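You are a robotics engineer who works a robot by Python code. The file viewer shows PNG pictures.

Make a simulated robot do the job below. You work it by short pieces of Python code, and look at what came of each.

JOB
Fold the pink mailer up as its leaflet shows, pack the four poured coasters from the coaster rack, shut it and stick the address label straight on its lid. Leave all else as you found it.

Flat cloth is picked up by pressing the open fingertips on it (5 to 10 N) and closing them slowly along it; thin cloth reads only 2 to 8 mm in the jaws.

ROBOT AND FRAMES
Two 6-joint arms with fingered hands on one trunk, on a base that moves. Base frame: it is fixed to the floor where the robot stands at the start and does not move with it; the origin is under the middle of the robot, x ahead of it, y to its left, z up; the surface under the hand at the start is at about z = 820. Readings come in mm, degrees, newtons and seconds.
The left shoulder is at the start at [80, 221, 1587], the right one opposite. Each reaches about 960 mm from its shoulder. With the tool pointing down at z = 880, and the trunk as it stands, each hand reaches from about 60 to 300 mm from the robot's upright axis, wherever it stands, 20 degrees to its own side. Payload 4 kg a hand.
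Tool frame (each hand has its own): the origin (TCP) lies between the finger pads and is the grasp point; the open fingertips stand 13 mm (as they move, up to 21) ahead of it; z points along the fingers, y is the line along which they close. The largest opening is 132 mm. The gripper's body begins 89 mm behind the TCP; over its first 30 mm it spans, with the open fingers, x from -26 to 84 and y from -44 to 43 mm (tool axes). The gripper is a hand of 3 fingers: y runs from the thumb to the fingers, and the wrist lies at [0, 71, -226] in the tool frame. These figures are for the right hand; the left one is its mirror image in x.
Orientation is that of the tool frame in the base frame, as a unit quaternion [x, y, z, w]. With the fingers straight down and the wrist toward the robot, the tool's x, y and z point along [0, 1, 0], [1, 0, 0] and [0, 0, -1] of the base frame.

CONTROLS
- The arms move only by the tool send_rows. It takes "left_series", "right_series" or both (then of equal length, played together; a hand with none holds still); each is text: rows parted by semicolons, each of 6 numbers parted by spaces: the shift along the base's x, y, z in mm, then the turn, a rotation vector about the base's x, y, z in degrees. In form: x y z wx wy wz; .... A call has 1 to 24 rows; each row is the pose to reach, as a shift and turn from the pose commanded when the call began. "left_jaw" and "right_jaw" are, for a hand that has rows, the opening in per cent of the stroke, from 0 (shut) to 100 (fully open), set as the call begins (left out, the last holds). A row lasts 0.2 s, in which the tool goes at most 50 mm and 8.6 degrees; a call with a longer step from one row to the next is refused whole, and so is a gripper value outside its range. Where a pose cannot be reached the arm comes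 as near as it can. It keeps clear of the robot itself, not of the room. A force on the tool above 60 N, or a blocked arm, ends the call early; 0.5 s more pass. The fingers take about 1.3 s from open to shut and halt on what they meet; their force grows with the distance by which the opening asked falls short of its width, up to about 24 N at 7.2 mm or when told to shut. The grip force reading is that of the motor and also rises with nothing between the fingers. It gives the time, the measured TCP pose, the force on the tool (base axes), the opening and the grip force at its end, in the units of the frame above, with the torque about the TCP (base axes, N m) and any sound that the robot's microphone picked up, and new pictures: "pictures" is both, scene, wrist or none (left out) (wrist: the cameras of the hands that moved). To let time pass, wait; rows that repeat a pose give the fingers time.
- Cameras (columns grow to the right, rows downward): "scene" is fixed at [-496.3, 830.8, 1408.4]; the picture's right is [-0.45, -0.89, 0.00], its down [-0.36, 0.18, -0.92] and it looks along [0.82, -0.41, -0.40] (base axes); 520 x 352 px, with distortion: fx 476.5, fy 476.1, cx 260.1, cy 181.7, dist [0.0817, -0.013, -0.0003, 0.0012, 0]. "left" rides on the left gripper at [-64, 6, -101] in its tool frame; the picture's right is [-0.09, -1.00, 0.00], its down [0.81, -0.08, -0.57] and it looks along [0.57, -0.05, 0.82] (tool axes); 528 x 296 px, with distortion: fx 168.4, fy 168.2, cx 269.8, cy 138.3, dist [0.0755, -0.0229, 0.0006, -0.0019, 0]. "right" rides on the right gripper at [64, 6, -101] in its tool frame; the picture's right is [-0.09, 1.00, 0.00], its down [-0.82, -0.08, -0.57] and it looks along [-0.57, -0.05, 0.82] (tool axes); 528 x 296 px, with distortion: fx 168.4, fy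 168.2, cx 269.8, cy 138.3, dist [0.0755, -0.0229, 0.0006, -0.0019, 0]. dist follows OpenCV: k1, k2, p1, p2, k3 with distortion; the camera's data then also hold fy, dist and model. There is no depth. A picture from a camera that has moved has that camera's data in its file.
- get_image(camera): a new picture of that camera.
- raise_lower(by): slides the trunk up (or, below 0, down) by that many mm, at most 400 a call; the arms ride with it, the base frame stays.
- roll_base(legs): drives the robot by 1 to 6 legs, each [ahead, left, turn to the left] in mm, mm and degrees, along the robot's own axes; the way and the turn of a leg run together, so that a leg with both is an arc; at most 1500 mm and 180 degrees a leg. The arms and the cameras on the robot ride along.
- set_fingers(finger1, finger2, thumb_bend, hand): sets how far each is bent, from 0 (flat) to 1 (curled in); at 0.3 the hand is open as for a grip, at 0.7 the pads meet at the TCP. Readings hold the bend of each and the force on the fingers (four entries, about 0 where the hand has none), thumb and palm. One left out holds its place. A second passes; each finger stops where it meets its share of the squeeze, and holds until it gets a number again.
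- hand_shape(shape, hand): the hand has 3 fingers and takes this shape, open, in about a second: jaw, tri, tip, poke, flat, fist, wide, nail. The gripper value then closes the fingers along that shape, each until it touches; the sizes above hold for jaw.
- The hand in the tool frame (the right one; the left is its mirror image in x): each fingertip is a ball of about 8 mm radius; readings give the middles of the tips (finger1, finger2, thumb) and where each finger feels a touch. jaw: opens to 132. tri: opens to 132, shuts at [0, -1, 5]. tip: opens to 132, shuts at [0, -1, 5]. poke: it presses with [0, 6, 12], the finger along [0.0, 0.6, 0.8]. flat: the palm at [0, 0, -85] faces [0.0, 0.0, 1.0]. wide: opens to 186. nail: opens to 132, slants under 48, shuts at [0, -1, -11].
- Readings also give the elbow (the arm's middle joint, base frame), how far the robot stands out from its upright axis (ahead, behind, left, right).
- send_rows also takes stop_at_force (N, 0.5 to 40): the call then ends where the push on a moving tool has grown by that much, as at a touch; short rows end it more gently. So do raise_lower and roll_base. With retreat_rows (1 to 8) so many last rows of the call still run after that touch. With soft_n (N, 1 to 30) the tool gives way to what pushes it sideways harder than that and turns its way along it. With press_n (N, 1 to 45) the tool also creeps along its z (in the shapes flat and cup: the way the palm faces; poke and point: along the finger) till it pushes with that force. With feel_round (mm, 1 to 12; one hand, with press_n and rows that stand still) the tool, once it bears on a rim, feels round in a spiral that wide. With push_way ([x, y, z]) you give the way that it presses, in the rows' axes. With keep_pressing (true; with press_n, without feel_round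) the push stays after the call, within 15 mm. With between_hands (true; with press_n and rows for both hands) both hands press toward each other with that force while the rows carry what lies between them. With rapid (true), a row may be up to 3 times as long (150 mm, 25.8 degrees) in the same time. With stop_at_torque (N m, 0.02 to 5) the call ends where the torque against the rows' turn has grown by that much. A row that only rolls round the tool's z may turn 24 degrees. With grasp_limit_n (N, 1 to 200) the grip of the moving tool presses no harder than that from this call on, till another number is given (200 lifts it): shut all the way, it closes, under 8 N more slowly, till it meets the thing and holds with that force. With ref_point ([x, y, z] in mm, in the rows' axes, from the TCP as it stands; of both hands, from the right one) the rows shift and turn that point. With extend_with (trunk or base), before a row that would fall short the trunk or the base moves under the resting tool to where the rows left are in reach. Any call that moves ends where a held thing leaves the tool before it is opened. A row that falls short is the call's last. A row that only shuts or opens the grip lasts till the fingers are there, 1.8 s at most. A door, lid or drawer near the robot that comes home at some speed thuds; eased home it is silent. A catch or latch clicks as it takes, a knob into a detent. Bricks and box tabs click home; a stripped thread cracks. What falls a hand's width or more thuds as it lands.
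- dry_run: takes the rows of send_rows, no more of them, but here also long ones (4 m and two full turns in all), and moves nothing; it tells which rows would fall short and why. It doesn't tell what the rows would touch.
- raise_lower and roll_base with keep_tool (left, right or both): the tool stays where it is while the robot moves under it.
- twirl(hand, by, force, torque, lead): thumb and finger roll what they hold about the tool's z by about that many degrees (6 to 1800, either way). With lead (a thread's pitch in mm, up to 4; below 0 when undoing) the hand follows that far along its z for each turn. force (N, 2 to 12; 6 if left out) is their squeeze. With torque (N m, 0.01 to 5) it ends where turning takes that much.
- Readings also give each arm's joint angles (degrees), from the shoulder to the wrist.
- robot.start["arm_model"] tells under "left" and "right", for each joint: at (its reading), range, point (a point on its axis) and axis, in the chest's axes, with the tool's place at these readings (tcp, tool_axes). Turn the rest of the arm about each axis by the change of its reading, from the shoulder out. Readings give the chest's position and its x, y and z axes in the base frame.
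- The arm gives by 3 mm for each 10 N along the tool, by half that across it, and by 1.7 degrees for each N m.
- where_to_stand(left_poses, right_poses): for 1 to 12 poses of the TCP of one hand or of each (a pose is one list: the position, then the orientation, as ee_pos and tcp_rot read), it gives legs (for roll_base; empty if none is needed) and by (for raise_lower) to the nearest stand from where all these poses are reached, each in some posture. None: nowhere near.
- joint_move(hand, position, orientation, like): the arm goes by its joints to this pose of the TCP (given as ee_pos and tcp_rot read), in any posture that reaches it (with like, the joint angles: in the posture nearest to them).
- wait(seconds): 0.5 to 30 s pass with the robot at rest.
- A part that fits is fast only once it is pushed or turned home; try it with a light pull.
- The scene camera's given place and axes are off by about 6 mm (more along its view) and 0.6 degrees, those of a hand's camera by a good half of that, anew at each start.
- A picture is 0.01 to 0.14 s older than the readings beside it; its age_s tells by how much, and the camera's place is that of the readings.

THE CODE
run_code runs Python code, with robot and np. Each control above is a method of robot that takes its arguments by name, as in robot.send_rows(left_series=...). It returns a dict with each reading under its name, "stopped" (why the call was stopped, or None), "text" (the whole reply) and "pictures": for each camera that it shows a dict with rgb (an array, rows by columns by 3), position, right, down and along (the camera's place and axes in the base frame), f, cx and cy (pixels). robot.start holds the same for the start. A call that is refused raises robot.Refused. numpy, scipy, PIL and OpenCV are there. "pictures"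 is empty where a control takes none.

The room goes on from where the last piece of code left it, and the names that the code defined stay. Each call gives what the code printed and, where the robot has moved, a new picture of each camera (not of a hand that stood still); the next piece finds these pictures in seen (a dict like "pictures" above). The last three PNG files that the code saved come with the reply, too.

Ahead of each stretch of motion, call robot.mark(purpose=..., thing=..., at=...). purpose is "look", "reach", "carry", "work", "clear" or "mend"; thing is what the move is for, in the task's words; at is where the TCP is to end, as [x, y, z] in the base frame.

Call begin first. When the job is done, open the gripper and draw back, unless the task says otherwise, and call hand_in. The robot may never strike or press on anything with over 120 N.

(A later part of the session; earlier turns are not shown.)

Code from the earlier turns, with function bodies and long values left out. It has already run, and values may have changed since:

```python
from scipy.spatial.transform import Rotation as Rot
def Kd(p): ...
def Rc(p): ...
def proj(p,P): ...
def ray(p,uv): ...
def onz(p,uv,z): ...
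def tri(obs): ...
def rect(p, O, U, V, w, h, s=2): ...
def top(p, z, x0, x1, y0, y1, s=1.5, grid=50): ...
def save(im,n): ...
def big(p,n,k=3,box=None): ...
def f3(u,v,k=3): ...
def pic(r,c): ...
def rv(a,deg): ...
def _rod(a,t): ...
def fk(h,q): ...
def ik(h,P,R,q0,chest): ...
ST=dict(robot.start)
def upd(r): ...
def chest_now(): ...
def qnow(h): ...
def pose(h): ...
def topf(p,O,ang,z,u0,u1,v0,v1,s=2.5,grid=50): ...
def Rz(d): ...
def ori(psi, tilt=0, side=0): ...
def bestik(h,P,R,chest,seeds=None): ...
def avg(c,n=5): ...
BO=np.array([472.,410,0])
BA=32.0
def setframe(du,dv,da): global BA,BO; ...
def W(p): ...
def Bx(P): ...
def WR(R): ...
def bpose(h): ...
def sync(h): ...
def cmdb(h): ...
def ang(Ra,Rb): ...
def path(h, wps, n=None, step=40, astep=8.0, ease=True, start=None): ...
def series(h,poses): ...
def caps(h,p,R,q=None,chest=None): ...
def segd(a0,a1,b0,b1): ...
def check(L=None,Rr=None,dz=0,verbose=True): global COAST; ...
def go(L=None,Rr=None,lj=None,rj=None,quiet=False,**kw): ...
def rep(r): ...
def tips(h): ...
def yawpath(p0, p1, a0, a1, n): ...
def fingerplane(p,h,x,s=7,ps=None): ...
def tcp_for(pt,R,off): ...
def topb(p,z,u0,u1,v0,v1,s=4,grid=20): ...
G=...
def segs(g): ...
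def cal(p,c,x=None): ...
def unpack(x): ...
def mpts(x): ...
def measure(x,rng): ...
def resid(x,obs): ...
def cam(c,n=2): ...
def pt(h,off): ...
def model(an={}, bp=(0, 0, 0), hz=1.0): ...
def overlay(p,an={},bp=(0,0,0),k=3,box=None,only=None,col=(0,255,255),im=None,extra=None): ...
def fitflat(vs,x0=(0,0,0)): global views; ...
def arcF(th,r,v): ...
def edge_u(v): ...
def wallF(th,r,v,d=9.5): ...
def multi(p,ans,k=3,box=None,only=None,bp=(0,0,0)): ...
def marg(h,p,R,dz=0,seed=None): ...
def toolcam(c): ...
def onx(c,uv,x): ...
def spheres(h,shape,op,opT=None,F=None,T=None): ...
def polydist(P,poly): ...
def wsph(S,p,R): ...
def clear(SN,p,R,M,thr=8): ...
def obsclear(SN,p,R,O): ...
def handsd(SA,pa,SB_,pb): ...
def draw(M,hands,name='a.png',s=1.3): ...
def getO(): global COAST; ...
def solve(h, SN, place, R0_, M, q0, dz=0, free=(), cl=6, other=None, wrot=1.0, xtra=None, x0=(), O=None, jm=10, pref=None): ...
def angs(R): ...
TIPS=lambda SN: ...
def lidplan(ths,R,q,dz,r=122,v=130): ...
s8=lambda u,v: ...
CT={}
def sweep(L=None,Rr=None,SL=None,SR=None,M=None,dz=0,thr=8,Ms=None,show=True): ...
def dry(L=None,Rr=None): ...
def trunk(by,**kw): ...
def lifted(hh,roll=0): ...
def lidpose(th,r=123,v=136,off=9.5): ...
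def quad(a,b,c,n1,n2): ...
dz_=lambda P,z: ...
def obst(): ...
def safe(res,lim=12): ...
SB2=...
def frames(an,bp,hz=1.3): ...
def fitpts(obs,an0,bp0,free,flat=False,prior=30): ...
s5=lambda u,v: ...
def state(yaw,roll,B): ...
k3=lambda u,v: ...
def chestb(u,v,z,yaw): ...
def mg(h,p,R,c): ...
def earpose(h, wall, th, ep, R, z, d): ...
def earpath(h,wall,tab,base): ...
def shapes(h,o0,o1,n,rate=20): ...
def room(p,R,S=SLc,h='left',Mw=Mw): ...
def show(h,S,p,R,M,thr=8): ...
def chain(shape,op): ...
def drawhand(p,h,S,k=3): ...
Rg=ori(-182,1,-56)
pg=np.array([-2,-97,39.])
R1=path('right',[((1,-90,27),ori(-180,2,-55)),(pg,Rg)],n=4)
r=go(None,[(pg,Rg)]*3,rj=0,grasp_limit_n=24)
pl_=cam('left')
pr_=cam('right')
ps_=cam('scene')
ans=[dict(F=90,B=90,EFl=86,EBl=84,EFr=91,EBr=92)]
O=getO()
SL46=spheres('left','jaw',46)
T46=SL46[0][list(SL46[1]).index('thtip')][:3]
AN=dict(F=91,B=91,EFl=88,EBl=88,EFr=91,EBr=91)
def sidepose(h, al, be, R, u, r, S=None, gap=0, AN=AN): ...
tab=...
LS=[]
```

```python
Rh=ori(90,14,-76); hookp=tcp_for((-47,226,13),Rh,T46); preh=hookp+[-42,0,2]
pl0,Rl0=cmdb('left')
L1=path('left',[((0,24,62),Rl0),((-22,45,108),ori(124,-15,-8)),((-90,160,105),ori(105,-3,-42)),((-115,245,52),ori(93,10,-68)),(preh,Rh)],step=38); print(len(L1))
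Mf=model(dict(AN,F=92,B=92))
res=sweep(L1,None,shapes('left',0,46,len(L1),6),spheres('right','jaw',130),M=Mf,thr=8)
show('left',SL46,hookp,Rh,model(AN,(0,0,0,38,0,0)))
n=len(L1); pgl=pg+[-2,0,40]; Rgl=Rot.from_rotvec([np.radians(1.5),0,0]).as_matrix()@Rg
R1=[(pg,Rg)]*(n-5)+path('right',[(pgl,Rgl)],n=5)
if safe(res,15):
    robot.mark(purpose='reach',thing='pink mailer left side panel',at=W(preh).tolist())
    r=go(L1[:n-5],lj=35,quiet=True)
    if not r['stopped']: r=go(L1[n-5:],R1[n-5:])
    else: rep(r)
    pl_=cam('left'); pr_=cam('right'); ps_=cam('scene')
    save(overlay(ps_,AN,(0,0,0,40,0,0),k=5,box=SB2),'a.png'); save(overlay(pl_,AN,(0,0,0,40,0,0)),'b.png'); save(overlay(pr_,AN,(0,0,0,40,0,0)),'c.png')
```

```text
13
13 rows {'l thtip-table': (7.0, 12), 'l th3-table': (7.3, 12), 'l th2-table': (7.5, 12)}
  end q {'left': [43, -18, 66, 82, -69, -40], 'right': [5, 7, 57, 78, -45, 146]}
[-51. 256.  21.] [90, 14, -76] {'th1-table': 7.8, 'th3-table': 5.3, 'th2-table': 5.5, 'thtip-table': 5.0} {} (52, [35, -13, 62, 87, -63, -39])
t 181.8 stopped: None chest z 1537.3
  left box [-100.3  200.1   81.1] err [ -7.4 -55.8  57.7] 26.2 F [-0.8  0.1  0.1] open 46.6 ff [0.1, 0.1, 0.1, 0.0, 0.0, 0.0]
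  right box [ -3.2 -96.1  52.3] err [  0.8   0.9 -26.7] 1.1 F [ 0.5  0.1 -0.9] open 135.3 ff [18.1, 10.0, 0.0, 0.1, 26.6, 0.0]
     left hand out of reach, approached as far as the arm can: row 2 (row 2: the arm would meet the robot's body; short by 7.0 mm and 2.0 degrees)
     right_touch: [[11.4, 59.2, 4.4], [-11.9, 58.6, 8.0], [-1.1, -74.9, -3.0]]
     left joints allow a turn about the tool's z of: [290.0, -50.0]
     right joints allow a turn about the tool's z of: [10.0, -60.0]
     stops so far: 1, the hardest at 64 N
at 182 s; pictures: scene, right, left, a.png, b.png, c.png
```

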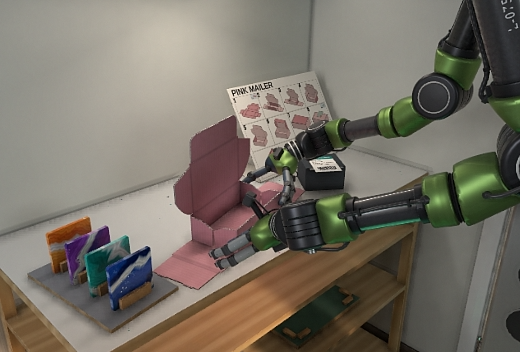

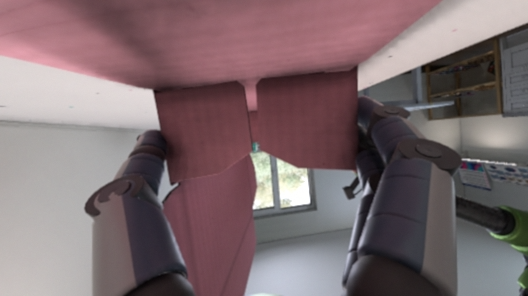

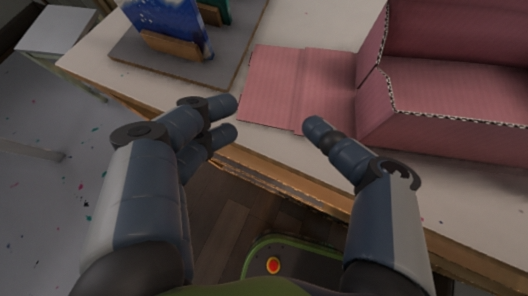

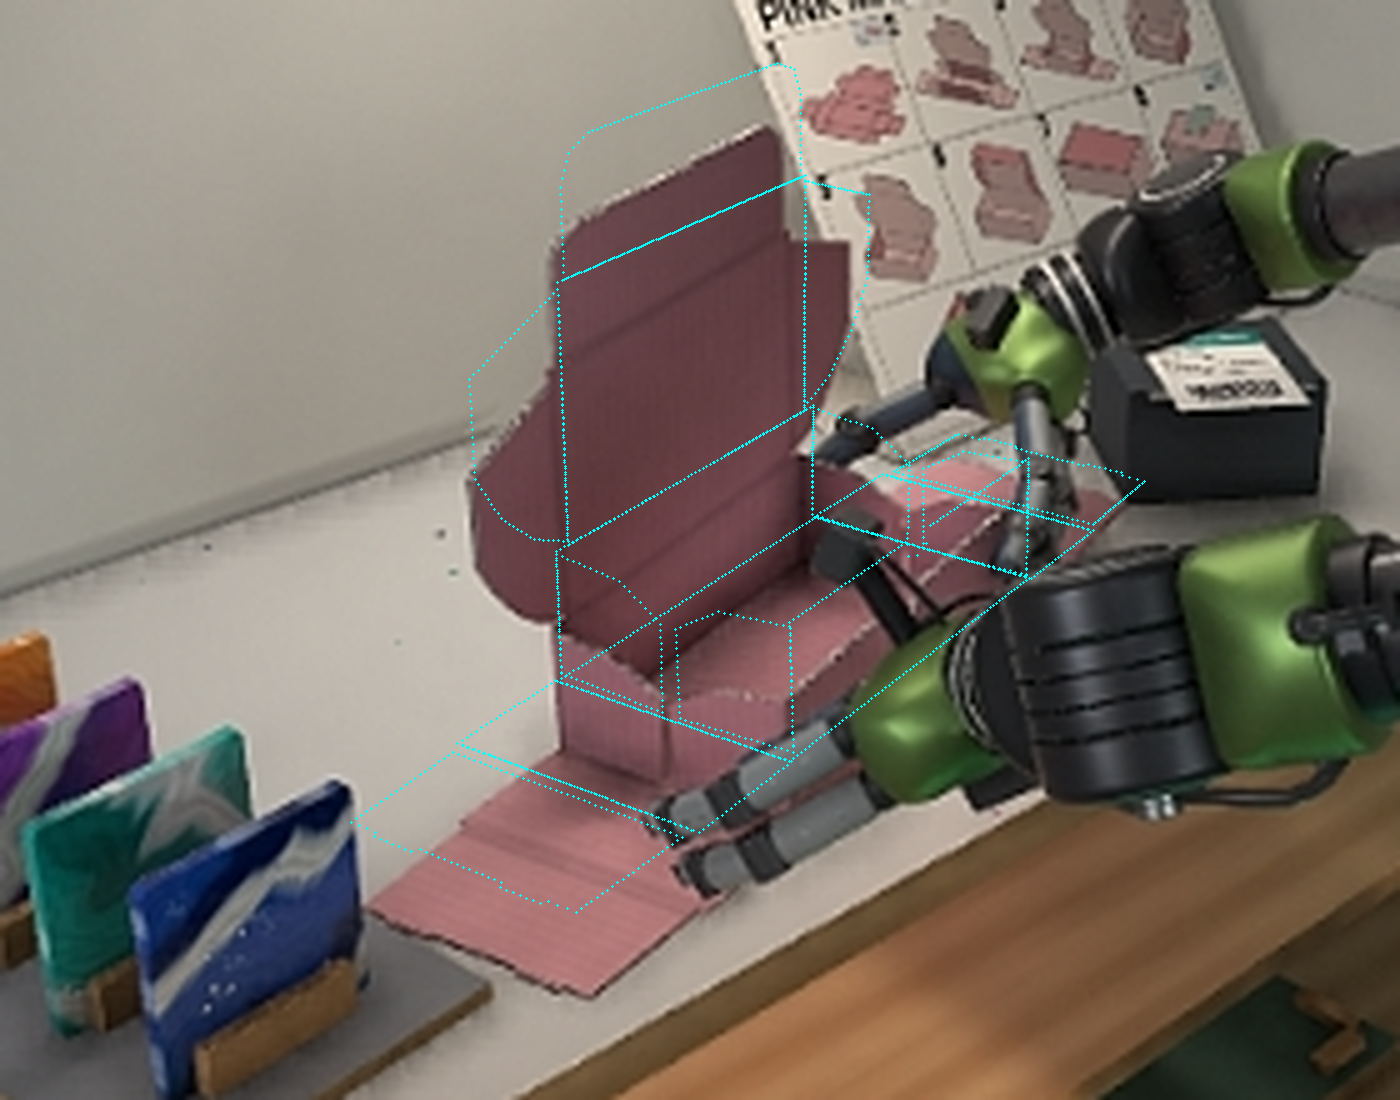

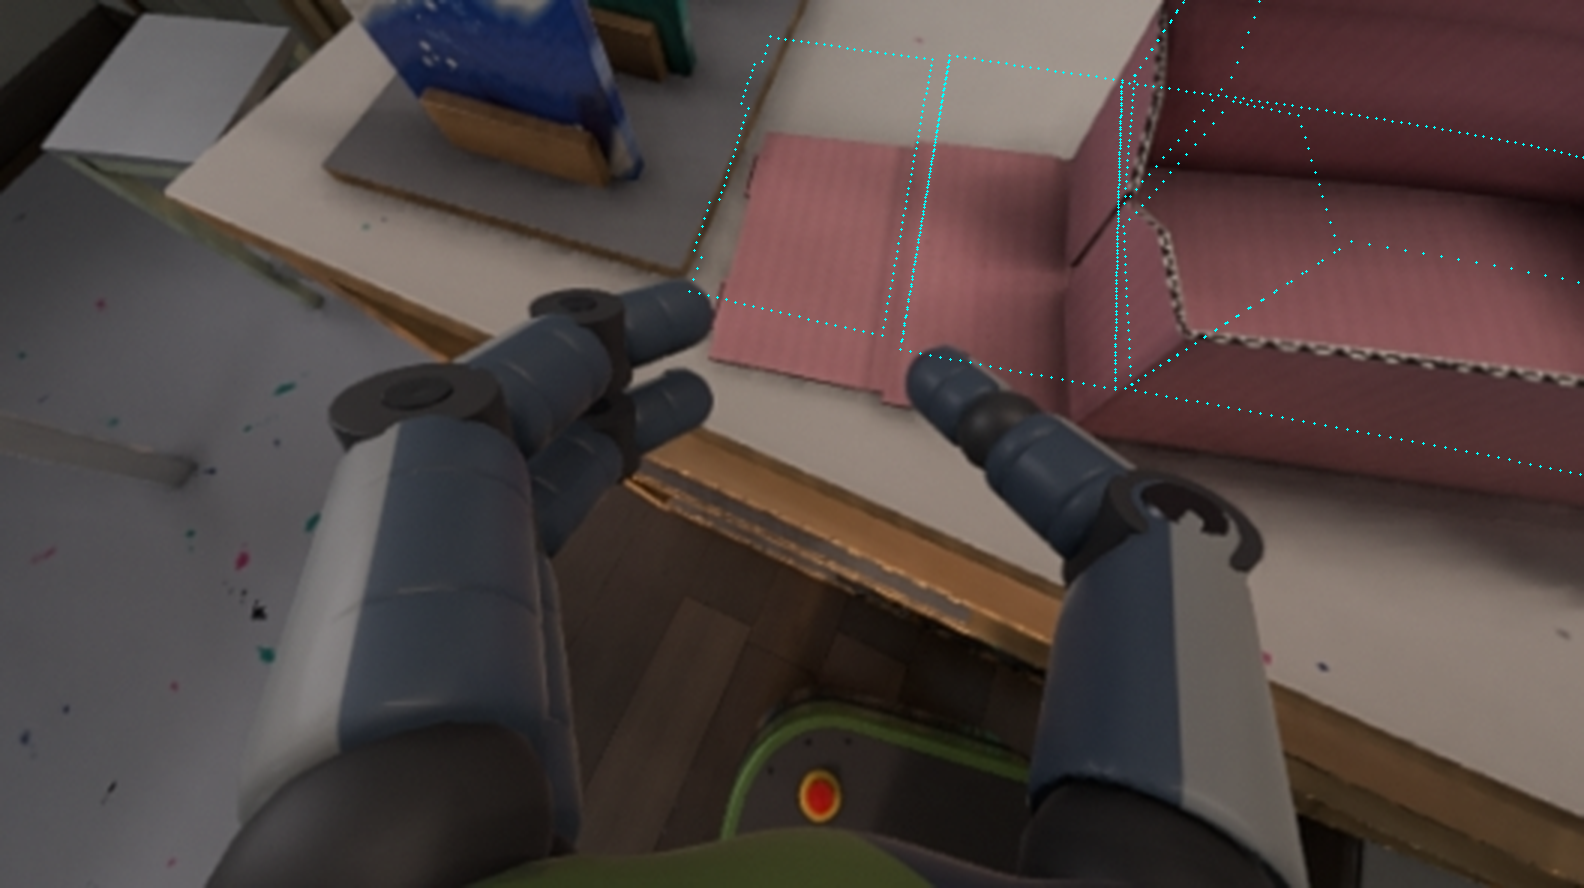

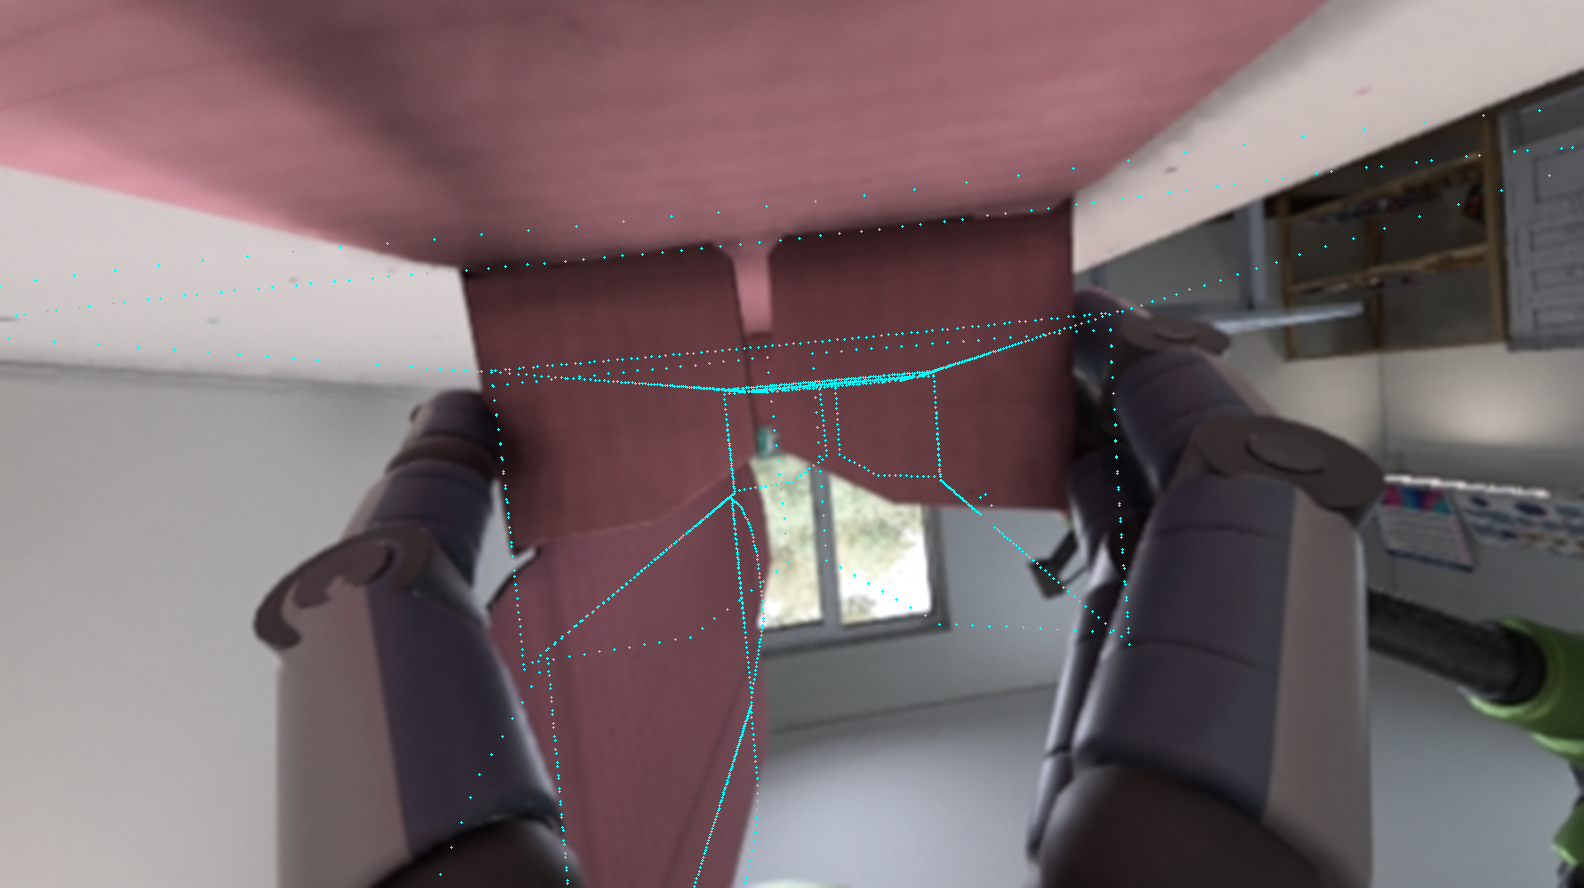

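```python
sync('left'); sync('right')
obs=[(pl_,k3(768,132),'Il',61,249.2),(pl_,k3(710,358),'Il',-61,249.2),(pl_,k3(882,403),'Sl',-67.5,176.3),(pl_,k3(1068,160),'Sl',67.5,108.2),(pl_,k3(1188,335),'F',-134.8,105),
(pr_,k3(463,270),'Sr',67.5,-108.2),(pr_,k3(1075,195),'Sr',-67.5,-108.2),(pr_,k3(515,555),'B',133.7,-105),
(ps_,s5(595,995),'Il',-61,249.2),(ps_,s5(368,912),'Il',61,249.2),(ps_,s5(850,243),'Wr',237,-156.3),(ps_,s5(472,480),'Wl',237,156.3),(ps_,s5(785,235),'L',263.2,-96),(ps_,s5(555,365),'L',263.2,96),(ps_,s5(560,752),'Sl',67.5,108.2)]
an,bp=fitpts(obs,dict(AN,Sl=3,Wl=0,L=0),[0,-5,0,7,-3,0],['B','F','Sl','Wl'])
save(overlay(ps_,an,bp,k=5,box=SB2),'a.png'); save(overlay(pl_,an,bp),'b.png'); save(overlay(pr_,an,bp),'c.png')
print(np.round(tips('right'),1),ST['right_bend'],ST['left_elbow'],np.round(Bx(np.array(ST['left_elbow']))),np.round(qnow('left')))
def dry1(h,poses):
    t=robot.dry_run(**{h+'_series':series(h,poses)})['text']; return [l for l in t.split('\n') if 'fingertips' not in l]
for ps,tl,sd in[(105,14,-70),(115,14,-70),(125,14,-68),(115,14,-60)]:
    R=ori(ps,tl,sd); hp=tcp_for((-47,222,13),R,T46); print(ps,tl,sd,marg('left',hp+[-40,0,2],R),dry1('left',[(hp+[-40,0,2],R),(hp,R)]))
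```

```text
bp [ 2.9  1.6  2.1  9.8 -3.5 -0. ] {'F': 91.7, 'B': 92.4, 'EFl': 88, 'EBl': 88, 'EFr': 91, 'EBr': 91, 'Sl': 2.2, 'Wl': 2.6, 'L': 0} err [1.1 1.  0.7 1.5 0.5 4.9 1.6 1.2 0.6 1.2 1.1 0.1 1.1 1.6 0.9]
[[-67.4 -96.9  40.4]
 [-68.2 -80.6  58.5]
 [ 78.3 -98.4  50.8]] [0.36, 0.35, 0.31] [-152.7, 256.6, 1200.6] [-589.  178.  380.] [ 13. -32. 100.  72. -43.  19.]
105 14 -70 (41, [19, -25, 76, 103, -36, -32]) ["left hand would fall short: row 1 (row 1: the arm would meet the robot's body; short by 76.0 mm and 19.0 degrees; another posture of the arm reaches the last pose; with extend_with the robot looks for a place from which the rows are in reach)"]
115 14 -70 (13, [-1, -26, 76, 150, -17, -63]) ['every row is in reach']
125 14 -68 (36, [-19, -24, 77, -122, -19, -136]) ["left hand would fall short: row 1, 2 (row 1: the arm can't take that pose from this posture; short by 32.0 mm and 13.0 degrees; another posture of the arm reaches the last pose; with extend_with the robot looks for a place from which the rows are in reach)"]
115 14 -60 (38, [-1, -27, 85, 91, -9, 3]) ['every row is in reach']
at 182 s; pictures: scene, a.png, b.png, c.png
```

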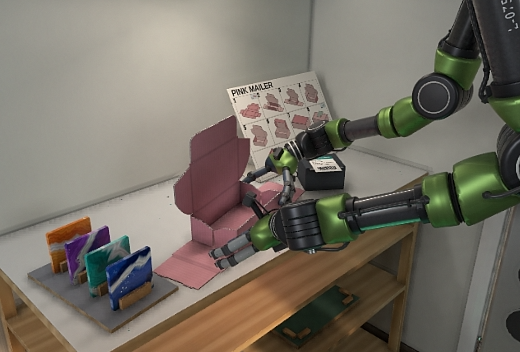

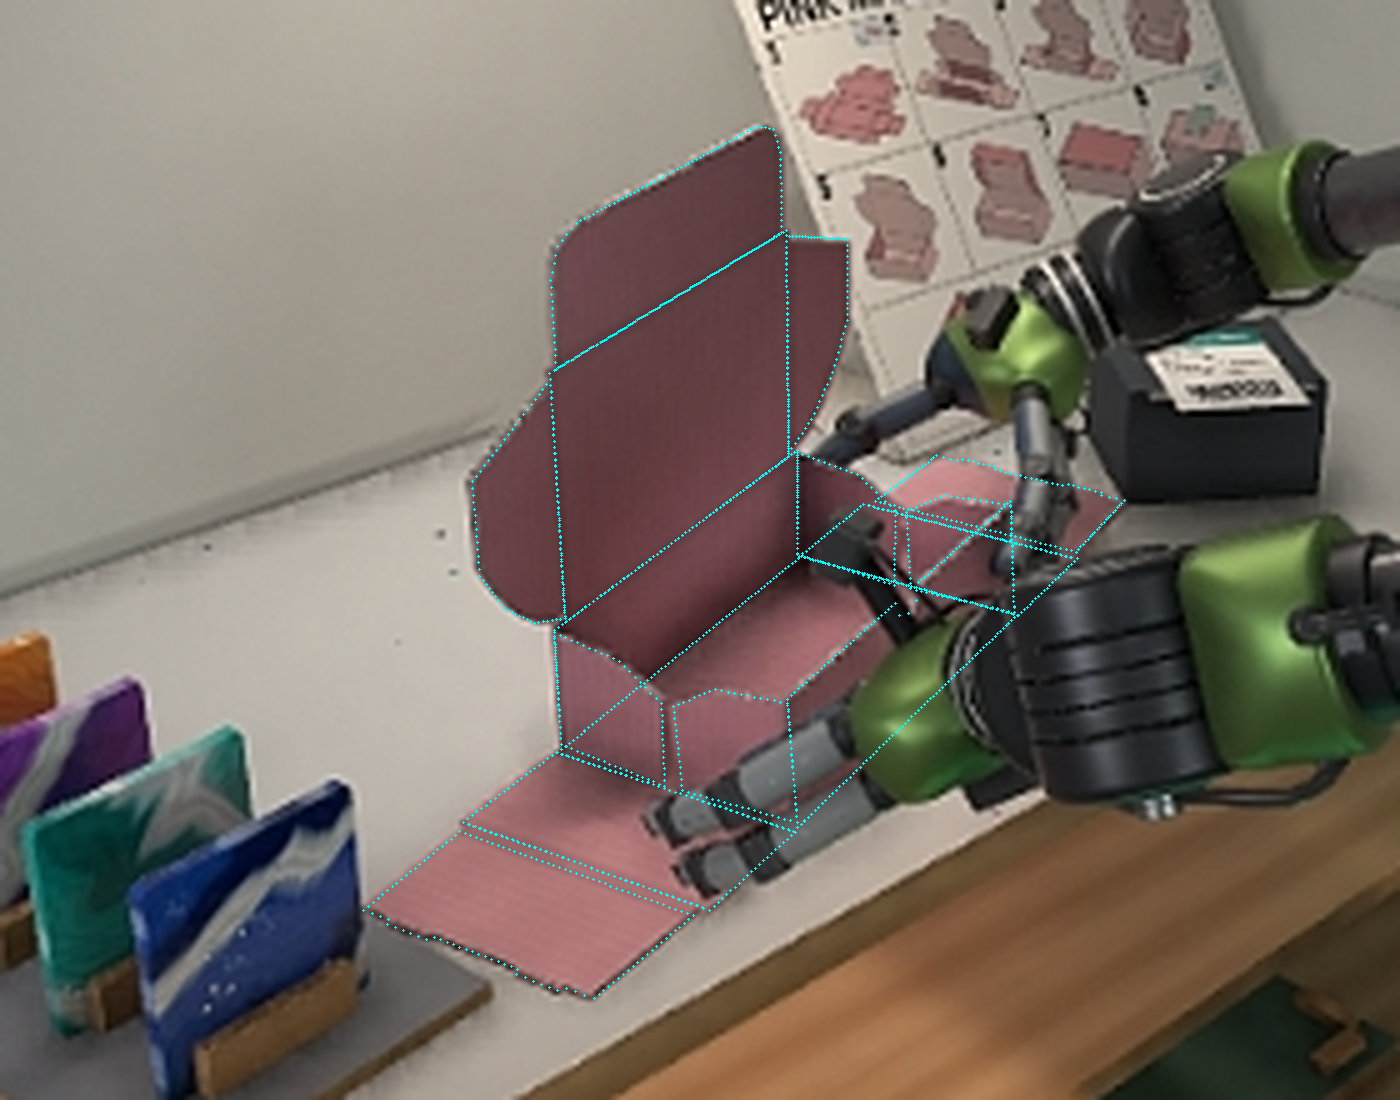

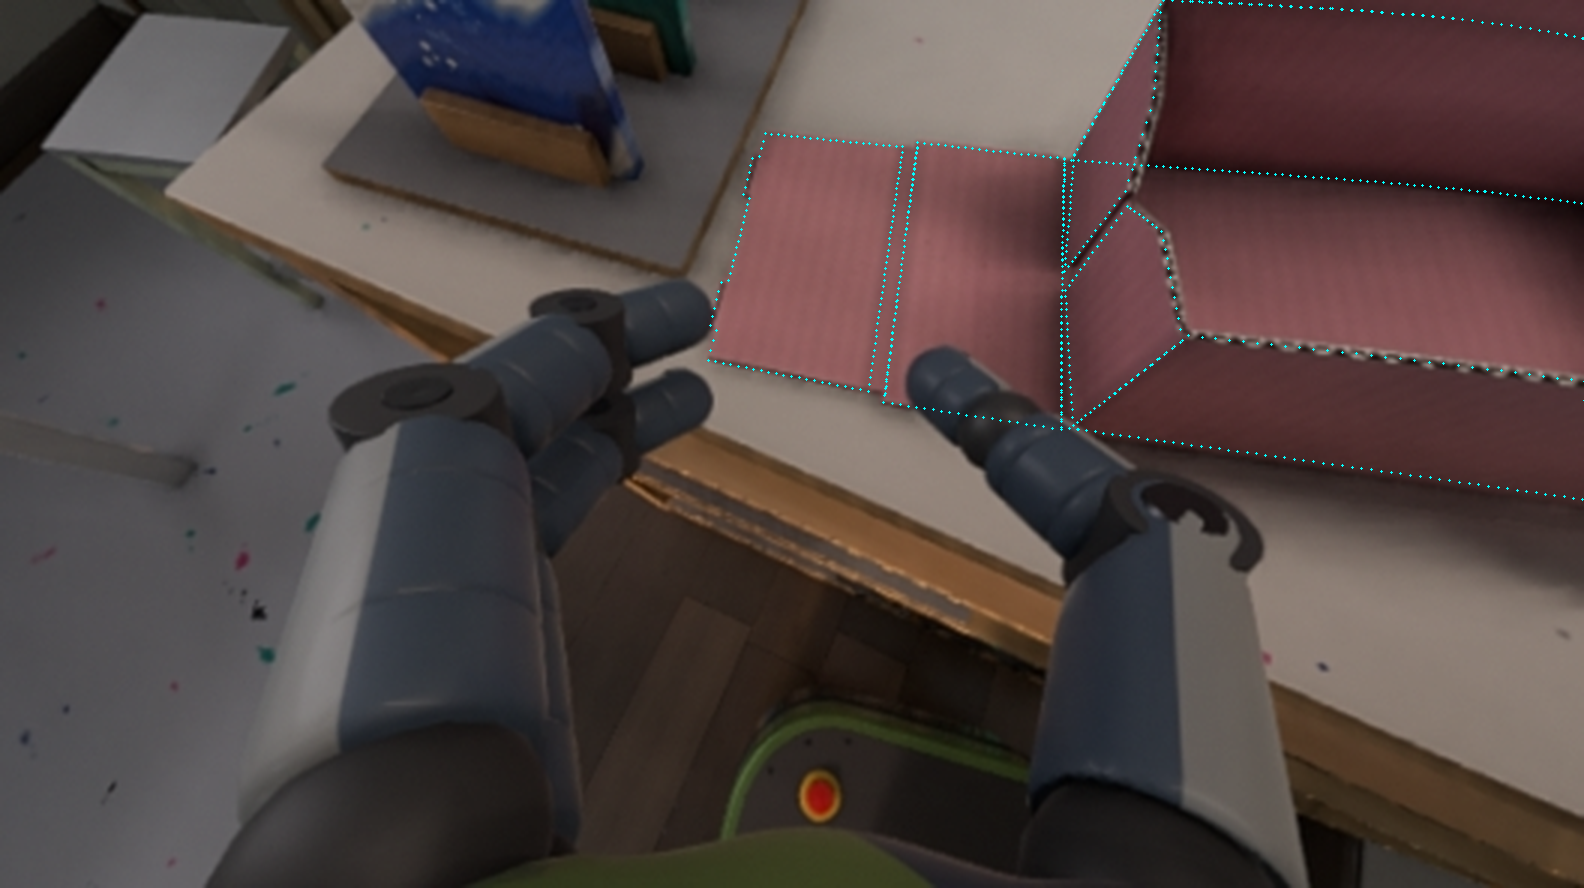

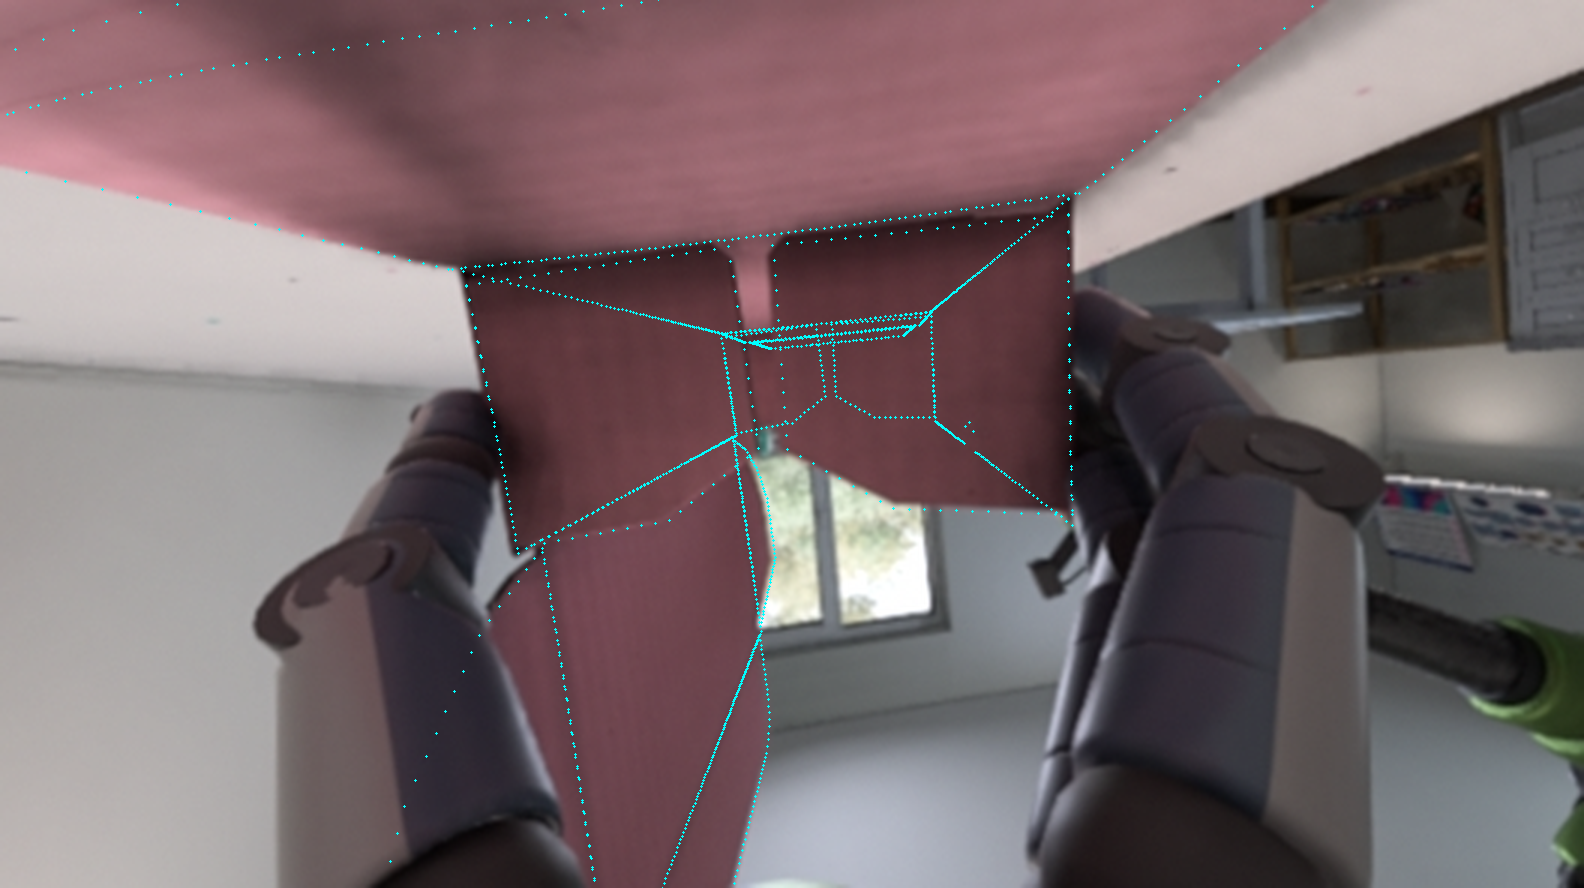

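```python
setframe(2.9,1.6,2.1); O=getO(); ch=chest_now()
print(BO,BA,[round(edge_u(v)) for v in(-250,-100,0,100,250)],[np.round(Bx(np.array(v))) for v in CT.values()])
def elb(h,q,c=None):
    e=fk(h,np.array(q,float))[2][2]; return 222-abs(e[1]) if e[0]<20 else 0
print(elb('left',[13,-32,100,72,-43,19]),elb('left',[19,-25,76,103,-36,-32]))
out=[]
for op in(30,46):
  S=spheres('left','jaw',op); tt=S[0][list(S[1]).index('thtip')][:3]; mt=np.array([x[0]=='t' for x in S[1]])
  for ps in(55,65,75,85,95):
    for tl in(8,14,20):
      for sd in(-50,-58,-66,-74):
        R=ori(ps,tl,sd); p=tcp_for((-47,226,0),R,tt); C=wsph(S[0],p,R); p[2]+=4-(C[:,2]-S[0][:,3]).min(); C=wsph(S[0],p,R)
        ob=min(d.min() for d in obsclear(S,p,R,O).values())
        for al in np.arange(35,5,-0.5):
            if (polydist(C,model(dict(Sl=al))['Il'])-S[0][:,3]-1.4).min()<0: break
        m=marg('left',p+[-35,0,0],R)
        if m and ob>18 and m[0]>12 and m[1][4]<-22 and elb('left',m[1])<20: out.append((al,op,ps,tl,sd,round(ob),round(elb('left',m[1])),m))
for o in sorted(out)[:16]: print(o)
```

```text
[447.08901225 405.19093211   0.        ] 32.60970734368393 [-216, -178, -153, -128, -90] [array([225., 361., 103.]), array([162., 368., 102.]), array([150., 277., 102.]), array([ 98., 377., 102.]), array([ 84., 286., 102.]), array([ 32., 385., 101.]), array([ 21., 295., 103.]), array([ 20., 299.,   9.]), array([-20., 268.,   6.])]
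39.65313191883786 42.57346734456473
(np.float64(11.0), 46, 55, 20, -74, 29, 0, (22, [48, -2, 55, 56, -93, -49]))
(np.float64(11.5), 30, 55, 14, -74, 41, 0, (19, [48, 0, 51, 57, -95, -47]))
(np.float64(11.5), 30, 65, 20, -74, 46, 0, (29, [48, -9, 62, 62, -85, -45]))
(np.float64(11.5), 46, 55, 14, -74, 27, 0, (19, [48, 1, 50, 57, -96, -47]))
(np.float64(11.5), 46, 65, 20, -74, 37, 0, (28, [48, -8, 62, 62, -86, -45]))
(np.float64(12.0), 30, 65, 14, -74, 46, 0, (25, [49, -7, 58, 63, -89, -43]))
(np.float64(12.0), 30, 75, 20, -74, 52, 0, (38, [46, -15, 66, 69, -76, -42]))
(np.float64(12.0), 46, 65, 14, -74, 34, 0, (25, [49, -6, 57, 63, -90, -43]))
(np.float64(12.0), 46, 75, 14, -74, 41, 0, (33, [48, -12, 63, 69, -82, -40]))
(np.float64(12.0), 46, 75, 20, -74, 44, 0, (37, [47, -14, 66, 68, -78, -42]))
(np.float64(12.5), 30, 55, 14, -66, 42, 0, (21, [46, -5, 63, 54, -93, -35]))
(np.float64(12.5), 30, 65, 20, -66, 47, 0, (33, [44, -13, 71, 59, -82, -33]))
(np.float64(12.5), 30, 75, 14, -74, 51, 0, (34, [47, -12, 63, 70, -81, -40]))
(np.float64(12.5), 30, 85, 14, -74, 56, 0, (45, [42, -17, 67, 79, -70, -38]))
(np.float64(12.5), 46, 55, 14, -66, 28, 0, (21, [46, -4, 62, 54, -94, -35]))
(np.float64(12.5), 46, 55, 20, -66, 30, 0, (24, [45, -7, 66, 53, -90, -38]))
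at 182 s; pictures: none, as the robot has not moved
```

```python
Rh=ori(72,16,-72); hookp=tcp_for((-47,226,13),Rh,T46); preh=hookp+[-38,8,2]
show('left',SL46,hookp,Rh,model(AN,(0,0,0,36,0,0)))
L1=path('left',[((-108,245,50),ori(82,10,-62)),(preh,Rh)],step=30); n=len(L1); print(n)
pr0,Rr0=cmdb('right'); print(np.round(pr0,1),angs(Rr0))
rollu=lambda a: Rot.from_rotvec([np.radians(a),0,0]).as_matrix()
pgl=pr0+[0,-3,27]; Rgl=rollu(7)@Rr0
R1=path('right',[(pgl,Rgl)],n=n)
SRg=spheres('right','jaw',135)
res=sweep(L1,R1,SL46,SRg,M={},thr=8); ok=dry1('left',L1+[(hookp,Rh)]); print(ok,dry1('right',R1))
if safe(res,15) and 'every' in ok[0]:
    robot.mark(purpose='reach',thing='pink mailer left side panel',at=W(preh).tolist())
    r=go(L1,R1)
    pl_=cam('left'); pr_=cam('right'); ps_=cam('scene')
    bp=(0,0,0,42,0,0); save(overlay(ps_,AN,bp,k=5,box=SB2),'a.png'); save(overlay(pl_,AN,bp),'b.png'); save(overlay(pr_,AN,bp),'c.png')
```

```text
[-42. 255.  23.] [72, 16, -72] {'thtip-table': 5.0, 'th3-table': 5.6, 'th2-table': 6.3} {'coast:f1tip': 39} (36, [42, -8, 62, 69, -78, -36])
5
[ -9.7 -97.4  52.3] [176, 1, -57]
5 rows {'l thtip-table': (7.0, 4), 'l th3-table': (7.6, 4)}
  end q {'left': [50, -12, 66, 65, -84, -38], 'right': [8, 5, 62, 80, -52, 150]}
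["left hand would fall short: row 1, 2, 3, 4, 5, 6 (row 1: the arm would meet the robot's body; short by 21.0 mm and 7.0 degrees; another posture of the arm reaches the last pose; with extend_with the robot looks for a place from which the rows are in reach)"] ['every row is in reach']
at 182 s; pictures: scene
```

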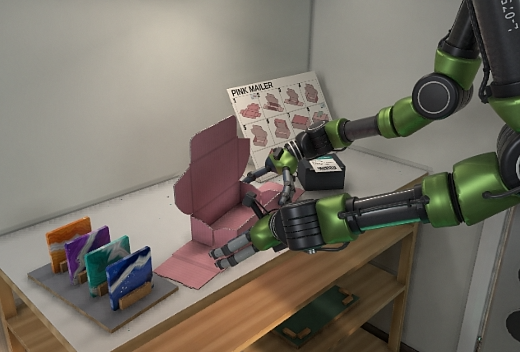

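```python
def elbs(h,L,c=None):
    c=c or chest_now(); q=qnow(h); o=[]
    for p,R in L:
        q,e,m=ik(h,W(p),WR(R),q,c); E=fk(h,q)[2][2]; o.append((int(E[0]),int(abs(E[1]))))
    return o
print(elbs('left',[cmdb('left')]+L1+[(hookp,Rh)]))
pl0,Rl0=cmdb('left'); print(np.round(pl0),angs(Rl0))
for wps in([((-88,215,58),ori(88,0,-40)),((-82,250,36),ori(74,8,-55))],[((-80,205,60),ori(80,-2,-42)),((-76,250,36),ori(66,8,-58))],[((-85,205,58),ori(92,-4,-34)),((-80,245,38),ori(70,6,-48))]):
  for Rh in(ori(72,16,-72),ori(62,16,-70)):
    hookp=tcp_for((-47,226,13),Rh,T46); preh=hookp+[-34,10,2]
    L1=path('left',wps+[(preh,Rh)],step=30); print(len(L1),elbs('left',L1+[(hookp,Rh)]),dry1('left',L1+[(hookp,Rh)])[0][:90])
```

```text
[(-86, 180), (-64, 150), (-33, 134), (-4, 139), (22, 160), (49, 189), (63, 208)]
[-96. 202.  81.] [96, 3, -55]
8 [(-65, 170), (-40, 170), (-24, 167), (-9, 163), (7, 165), (21, 169), (35, 177), (52, 192), (63, 208)] left hand would fall short: row 1, 2, 3, 4, 5, 6, 7, 8, 9 (row 1: the arm would meet the r
8 [(-63, 170), (-37, 170), (-22, 166), (-6, 163), (12, 166), (31, 177), (51, 193), (72, 216), (87, 230)] left hand would fall short: row 1, 2, 3, 4, 5, 6, 7, 8, 9 (row 1: the arm would meet the r
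8 [(-61, 168), (-34, 169), (-9, 174), (4, 172), (22, 177), (40, 186), (43, 186), (52, 192), (63, 208)] left hand would fall short: row 1, 2, 3, 4, 5, 6, 7, 8, 9 (row 1: the arm would meet the r
8 [(-62, 168), (-35, 169), (-9, 174), (4, 172), (21, 176), (40, 186), (55, 198), (72, 216), (87, 230)] left hand would fall short: row 1, 2, 3, 4, 5, 6, 7, 8, 9 (row 1: the arm would meet the r
10 [(-69, 175), (-48, 176), (-25, 180), (-15, 175), (-3, 173), (10, 174), (21, 176), (27, 175), (37, 180), (52, 192), (63, 208)] left hand would fall short: row 1, 2, 3, 4, 5, 6, 7, 8, 9, 10, 11 (row 1: the arm would me
10 [(-69, 175), (-48, 176), (-25, 180), (-15, 175), (-2, 173), (12, 174), (25, 178), (38, 185), (54, 197), (72, 216), (87, 230)] left hand would fall short: row 1, 2, 3, 4, 5, 6, 7, 8, 9, 10, 11 (row 1: the arm would me
at 182 s; pictures: scene
```

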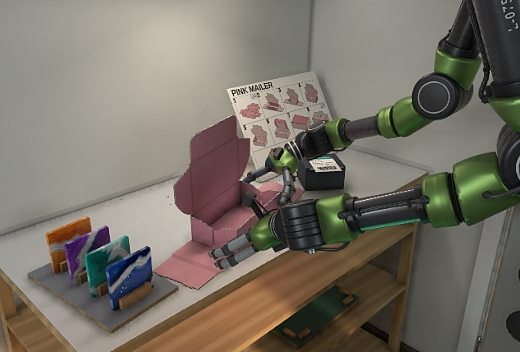

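```python
def dryall(h,L):
    idx=np.unique(np.linspace(0,len(L)-1,min(24,len(L))).round().astype(int)); return dry1(h,[L[i] for i in idx])[0][:200]
for ps,tl,sd in[(108,12,-68),(110,10,-70),(112,10,-72),(110,8,-74)]:
    Rh=ori(ps,tl,sd); p=tcp_for((-47,228,0),Rh,T46); C=wsph(SL46[0],p,Rh); p[2]+=4-(C[:,2]-SL46[0][:,3]).min(); hookp=p; preh=hookp+[-32,-6,2]; C=wsph(SL46[0],p,Rh)
    for al in np.arange(35,5,-0.5):
        if (polydist(C,model(dict(Sl=al))['Il'])-SL46[0][:,3]-1.4).min()<0: break
    L1=path('left',[(preh,Rh)],step=30)+[(hookp,Rh)]; res=sweep(L1,None,SL46,SRg,M={},thr=3)
    print(ps,tl,sd,'al',al,elbs('left',L1),dryall('left',L1))
```

```text
4 rows {}
  end q {'left': [11, -22, 74, 111, -26, -31], 'right': [6, 5, 62, 76, -47, 149]}
108 12 -68 al 16.5 [(-80, 185), (-69, 191), (-51, 198), (-25, 200)] every row is in reach
4 rows {}
  end q {'left': [9, -21, 72, 124, -27, -41], 'right': [6, 5, 62, 76, -47, 149]}
110 10 -70 al 16.5 [(-80, 186), (-68, 194), (-48, 203), (-22, 203)] every row is in reach
4 rows {}
  end q {'left': [6, -21, 70, 137, -26, -53], 'right': [6, 5, 62, 76, -47, 149]}
112 10 -72 al 16.5 [(-82, 189), (-69, 201), (-45, 212), (-19, 209)] every row is in reach
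4 rows {}
  end q {'left': [11, -20, 67, 131, -34, -50], 'right': [6, 5, 62, 76, -47, 149]}
110 8 -74 al 16.5 [(-80, 185), (-65, 192), (-39, 200), (-13, 202)] every row is in reach
at 182 s; pictures: scene
```

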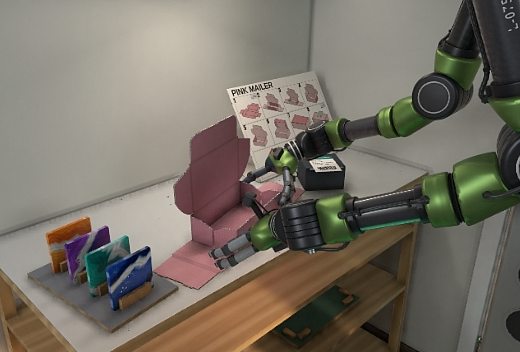

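```python
Rh=ori(110,10,-72); p=tcp_for((-47,228,0),Rh,T46); C=wsph(SL46[0],p,Rh); p[2]+=4-(C[:,2]-SL46[0][:,3]).min(); hookp=p; preh=hookp+[-36,-8,2]
L1=path('left',[(preh,Rh)],n=4); R1=path('right',[(pgl,Rgl)],n=4)
print(dryall('left',L1+[(hookp,Rh)]),np.round(hookp+Rh@T46,1))
robot.mark(purpose='reach',thing='pink mailer left side panel',at=W(preh).tolist())
r=go(L1,R1)
pl_=cam('left'); pr_=cam('right'); ps_=cam('scene')
bp=(0,0,0,42,0,0); save(overlay(ps_,AN,bp,k=5,box=SB2),'a.png'); save(overlay(pl_,AN,bp),'b.png'); save(overlay(pr_,AN,bp),'c.png')
```

```text
every row is in reach [-47.  228.   12.8]
t 183.3 stopped: None chest z 1537.3
  left box [-99.5 249.8  19.6] err [-2.5  2.6 -1.8] 0.3 F [-0.4  0.9 -0.2] open 46.6 ff [0.1, 0.0, 0.0, 0.0, 0.0, 0.0]
  right box [ -10.1 -100.2   83.1] err [-0.3  0.2  3.8] 0.2 F [-0.4  0.5 -0.3] open 135.3 ff [18.1, 9.9, 0.1, 0.0, 26.7, 0.0]
     right_touch: [[11.2, 59.0, 4.9], [-12.8, 58.1, 8.7], [-0.9, -75.5, -2.3]]
     left joints allow a turn about the tool's z of: [20.0, -30.0]
     right joints allow a turn about the tool's z of: [10.0, -60.0]
     stops so far: 1, the hardest at 64 N
at 183 s; pictures: scene, right, left, a.png, b.png, c.png
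```

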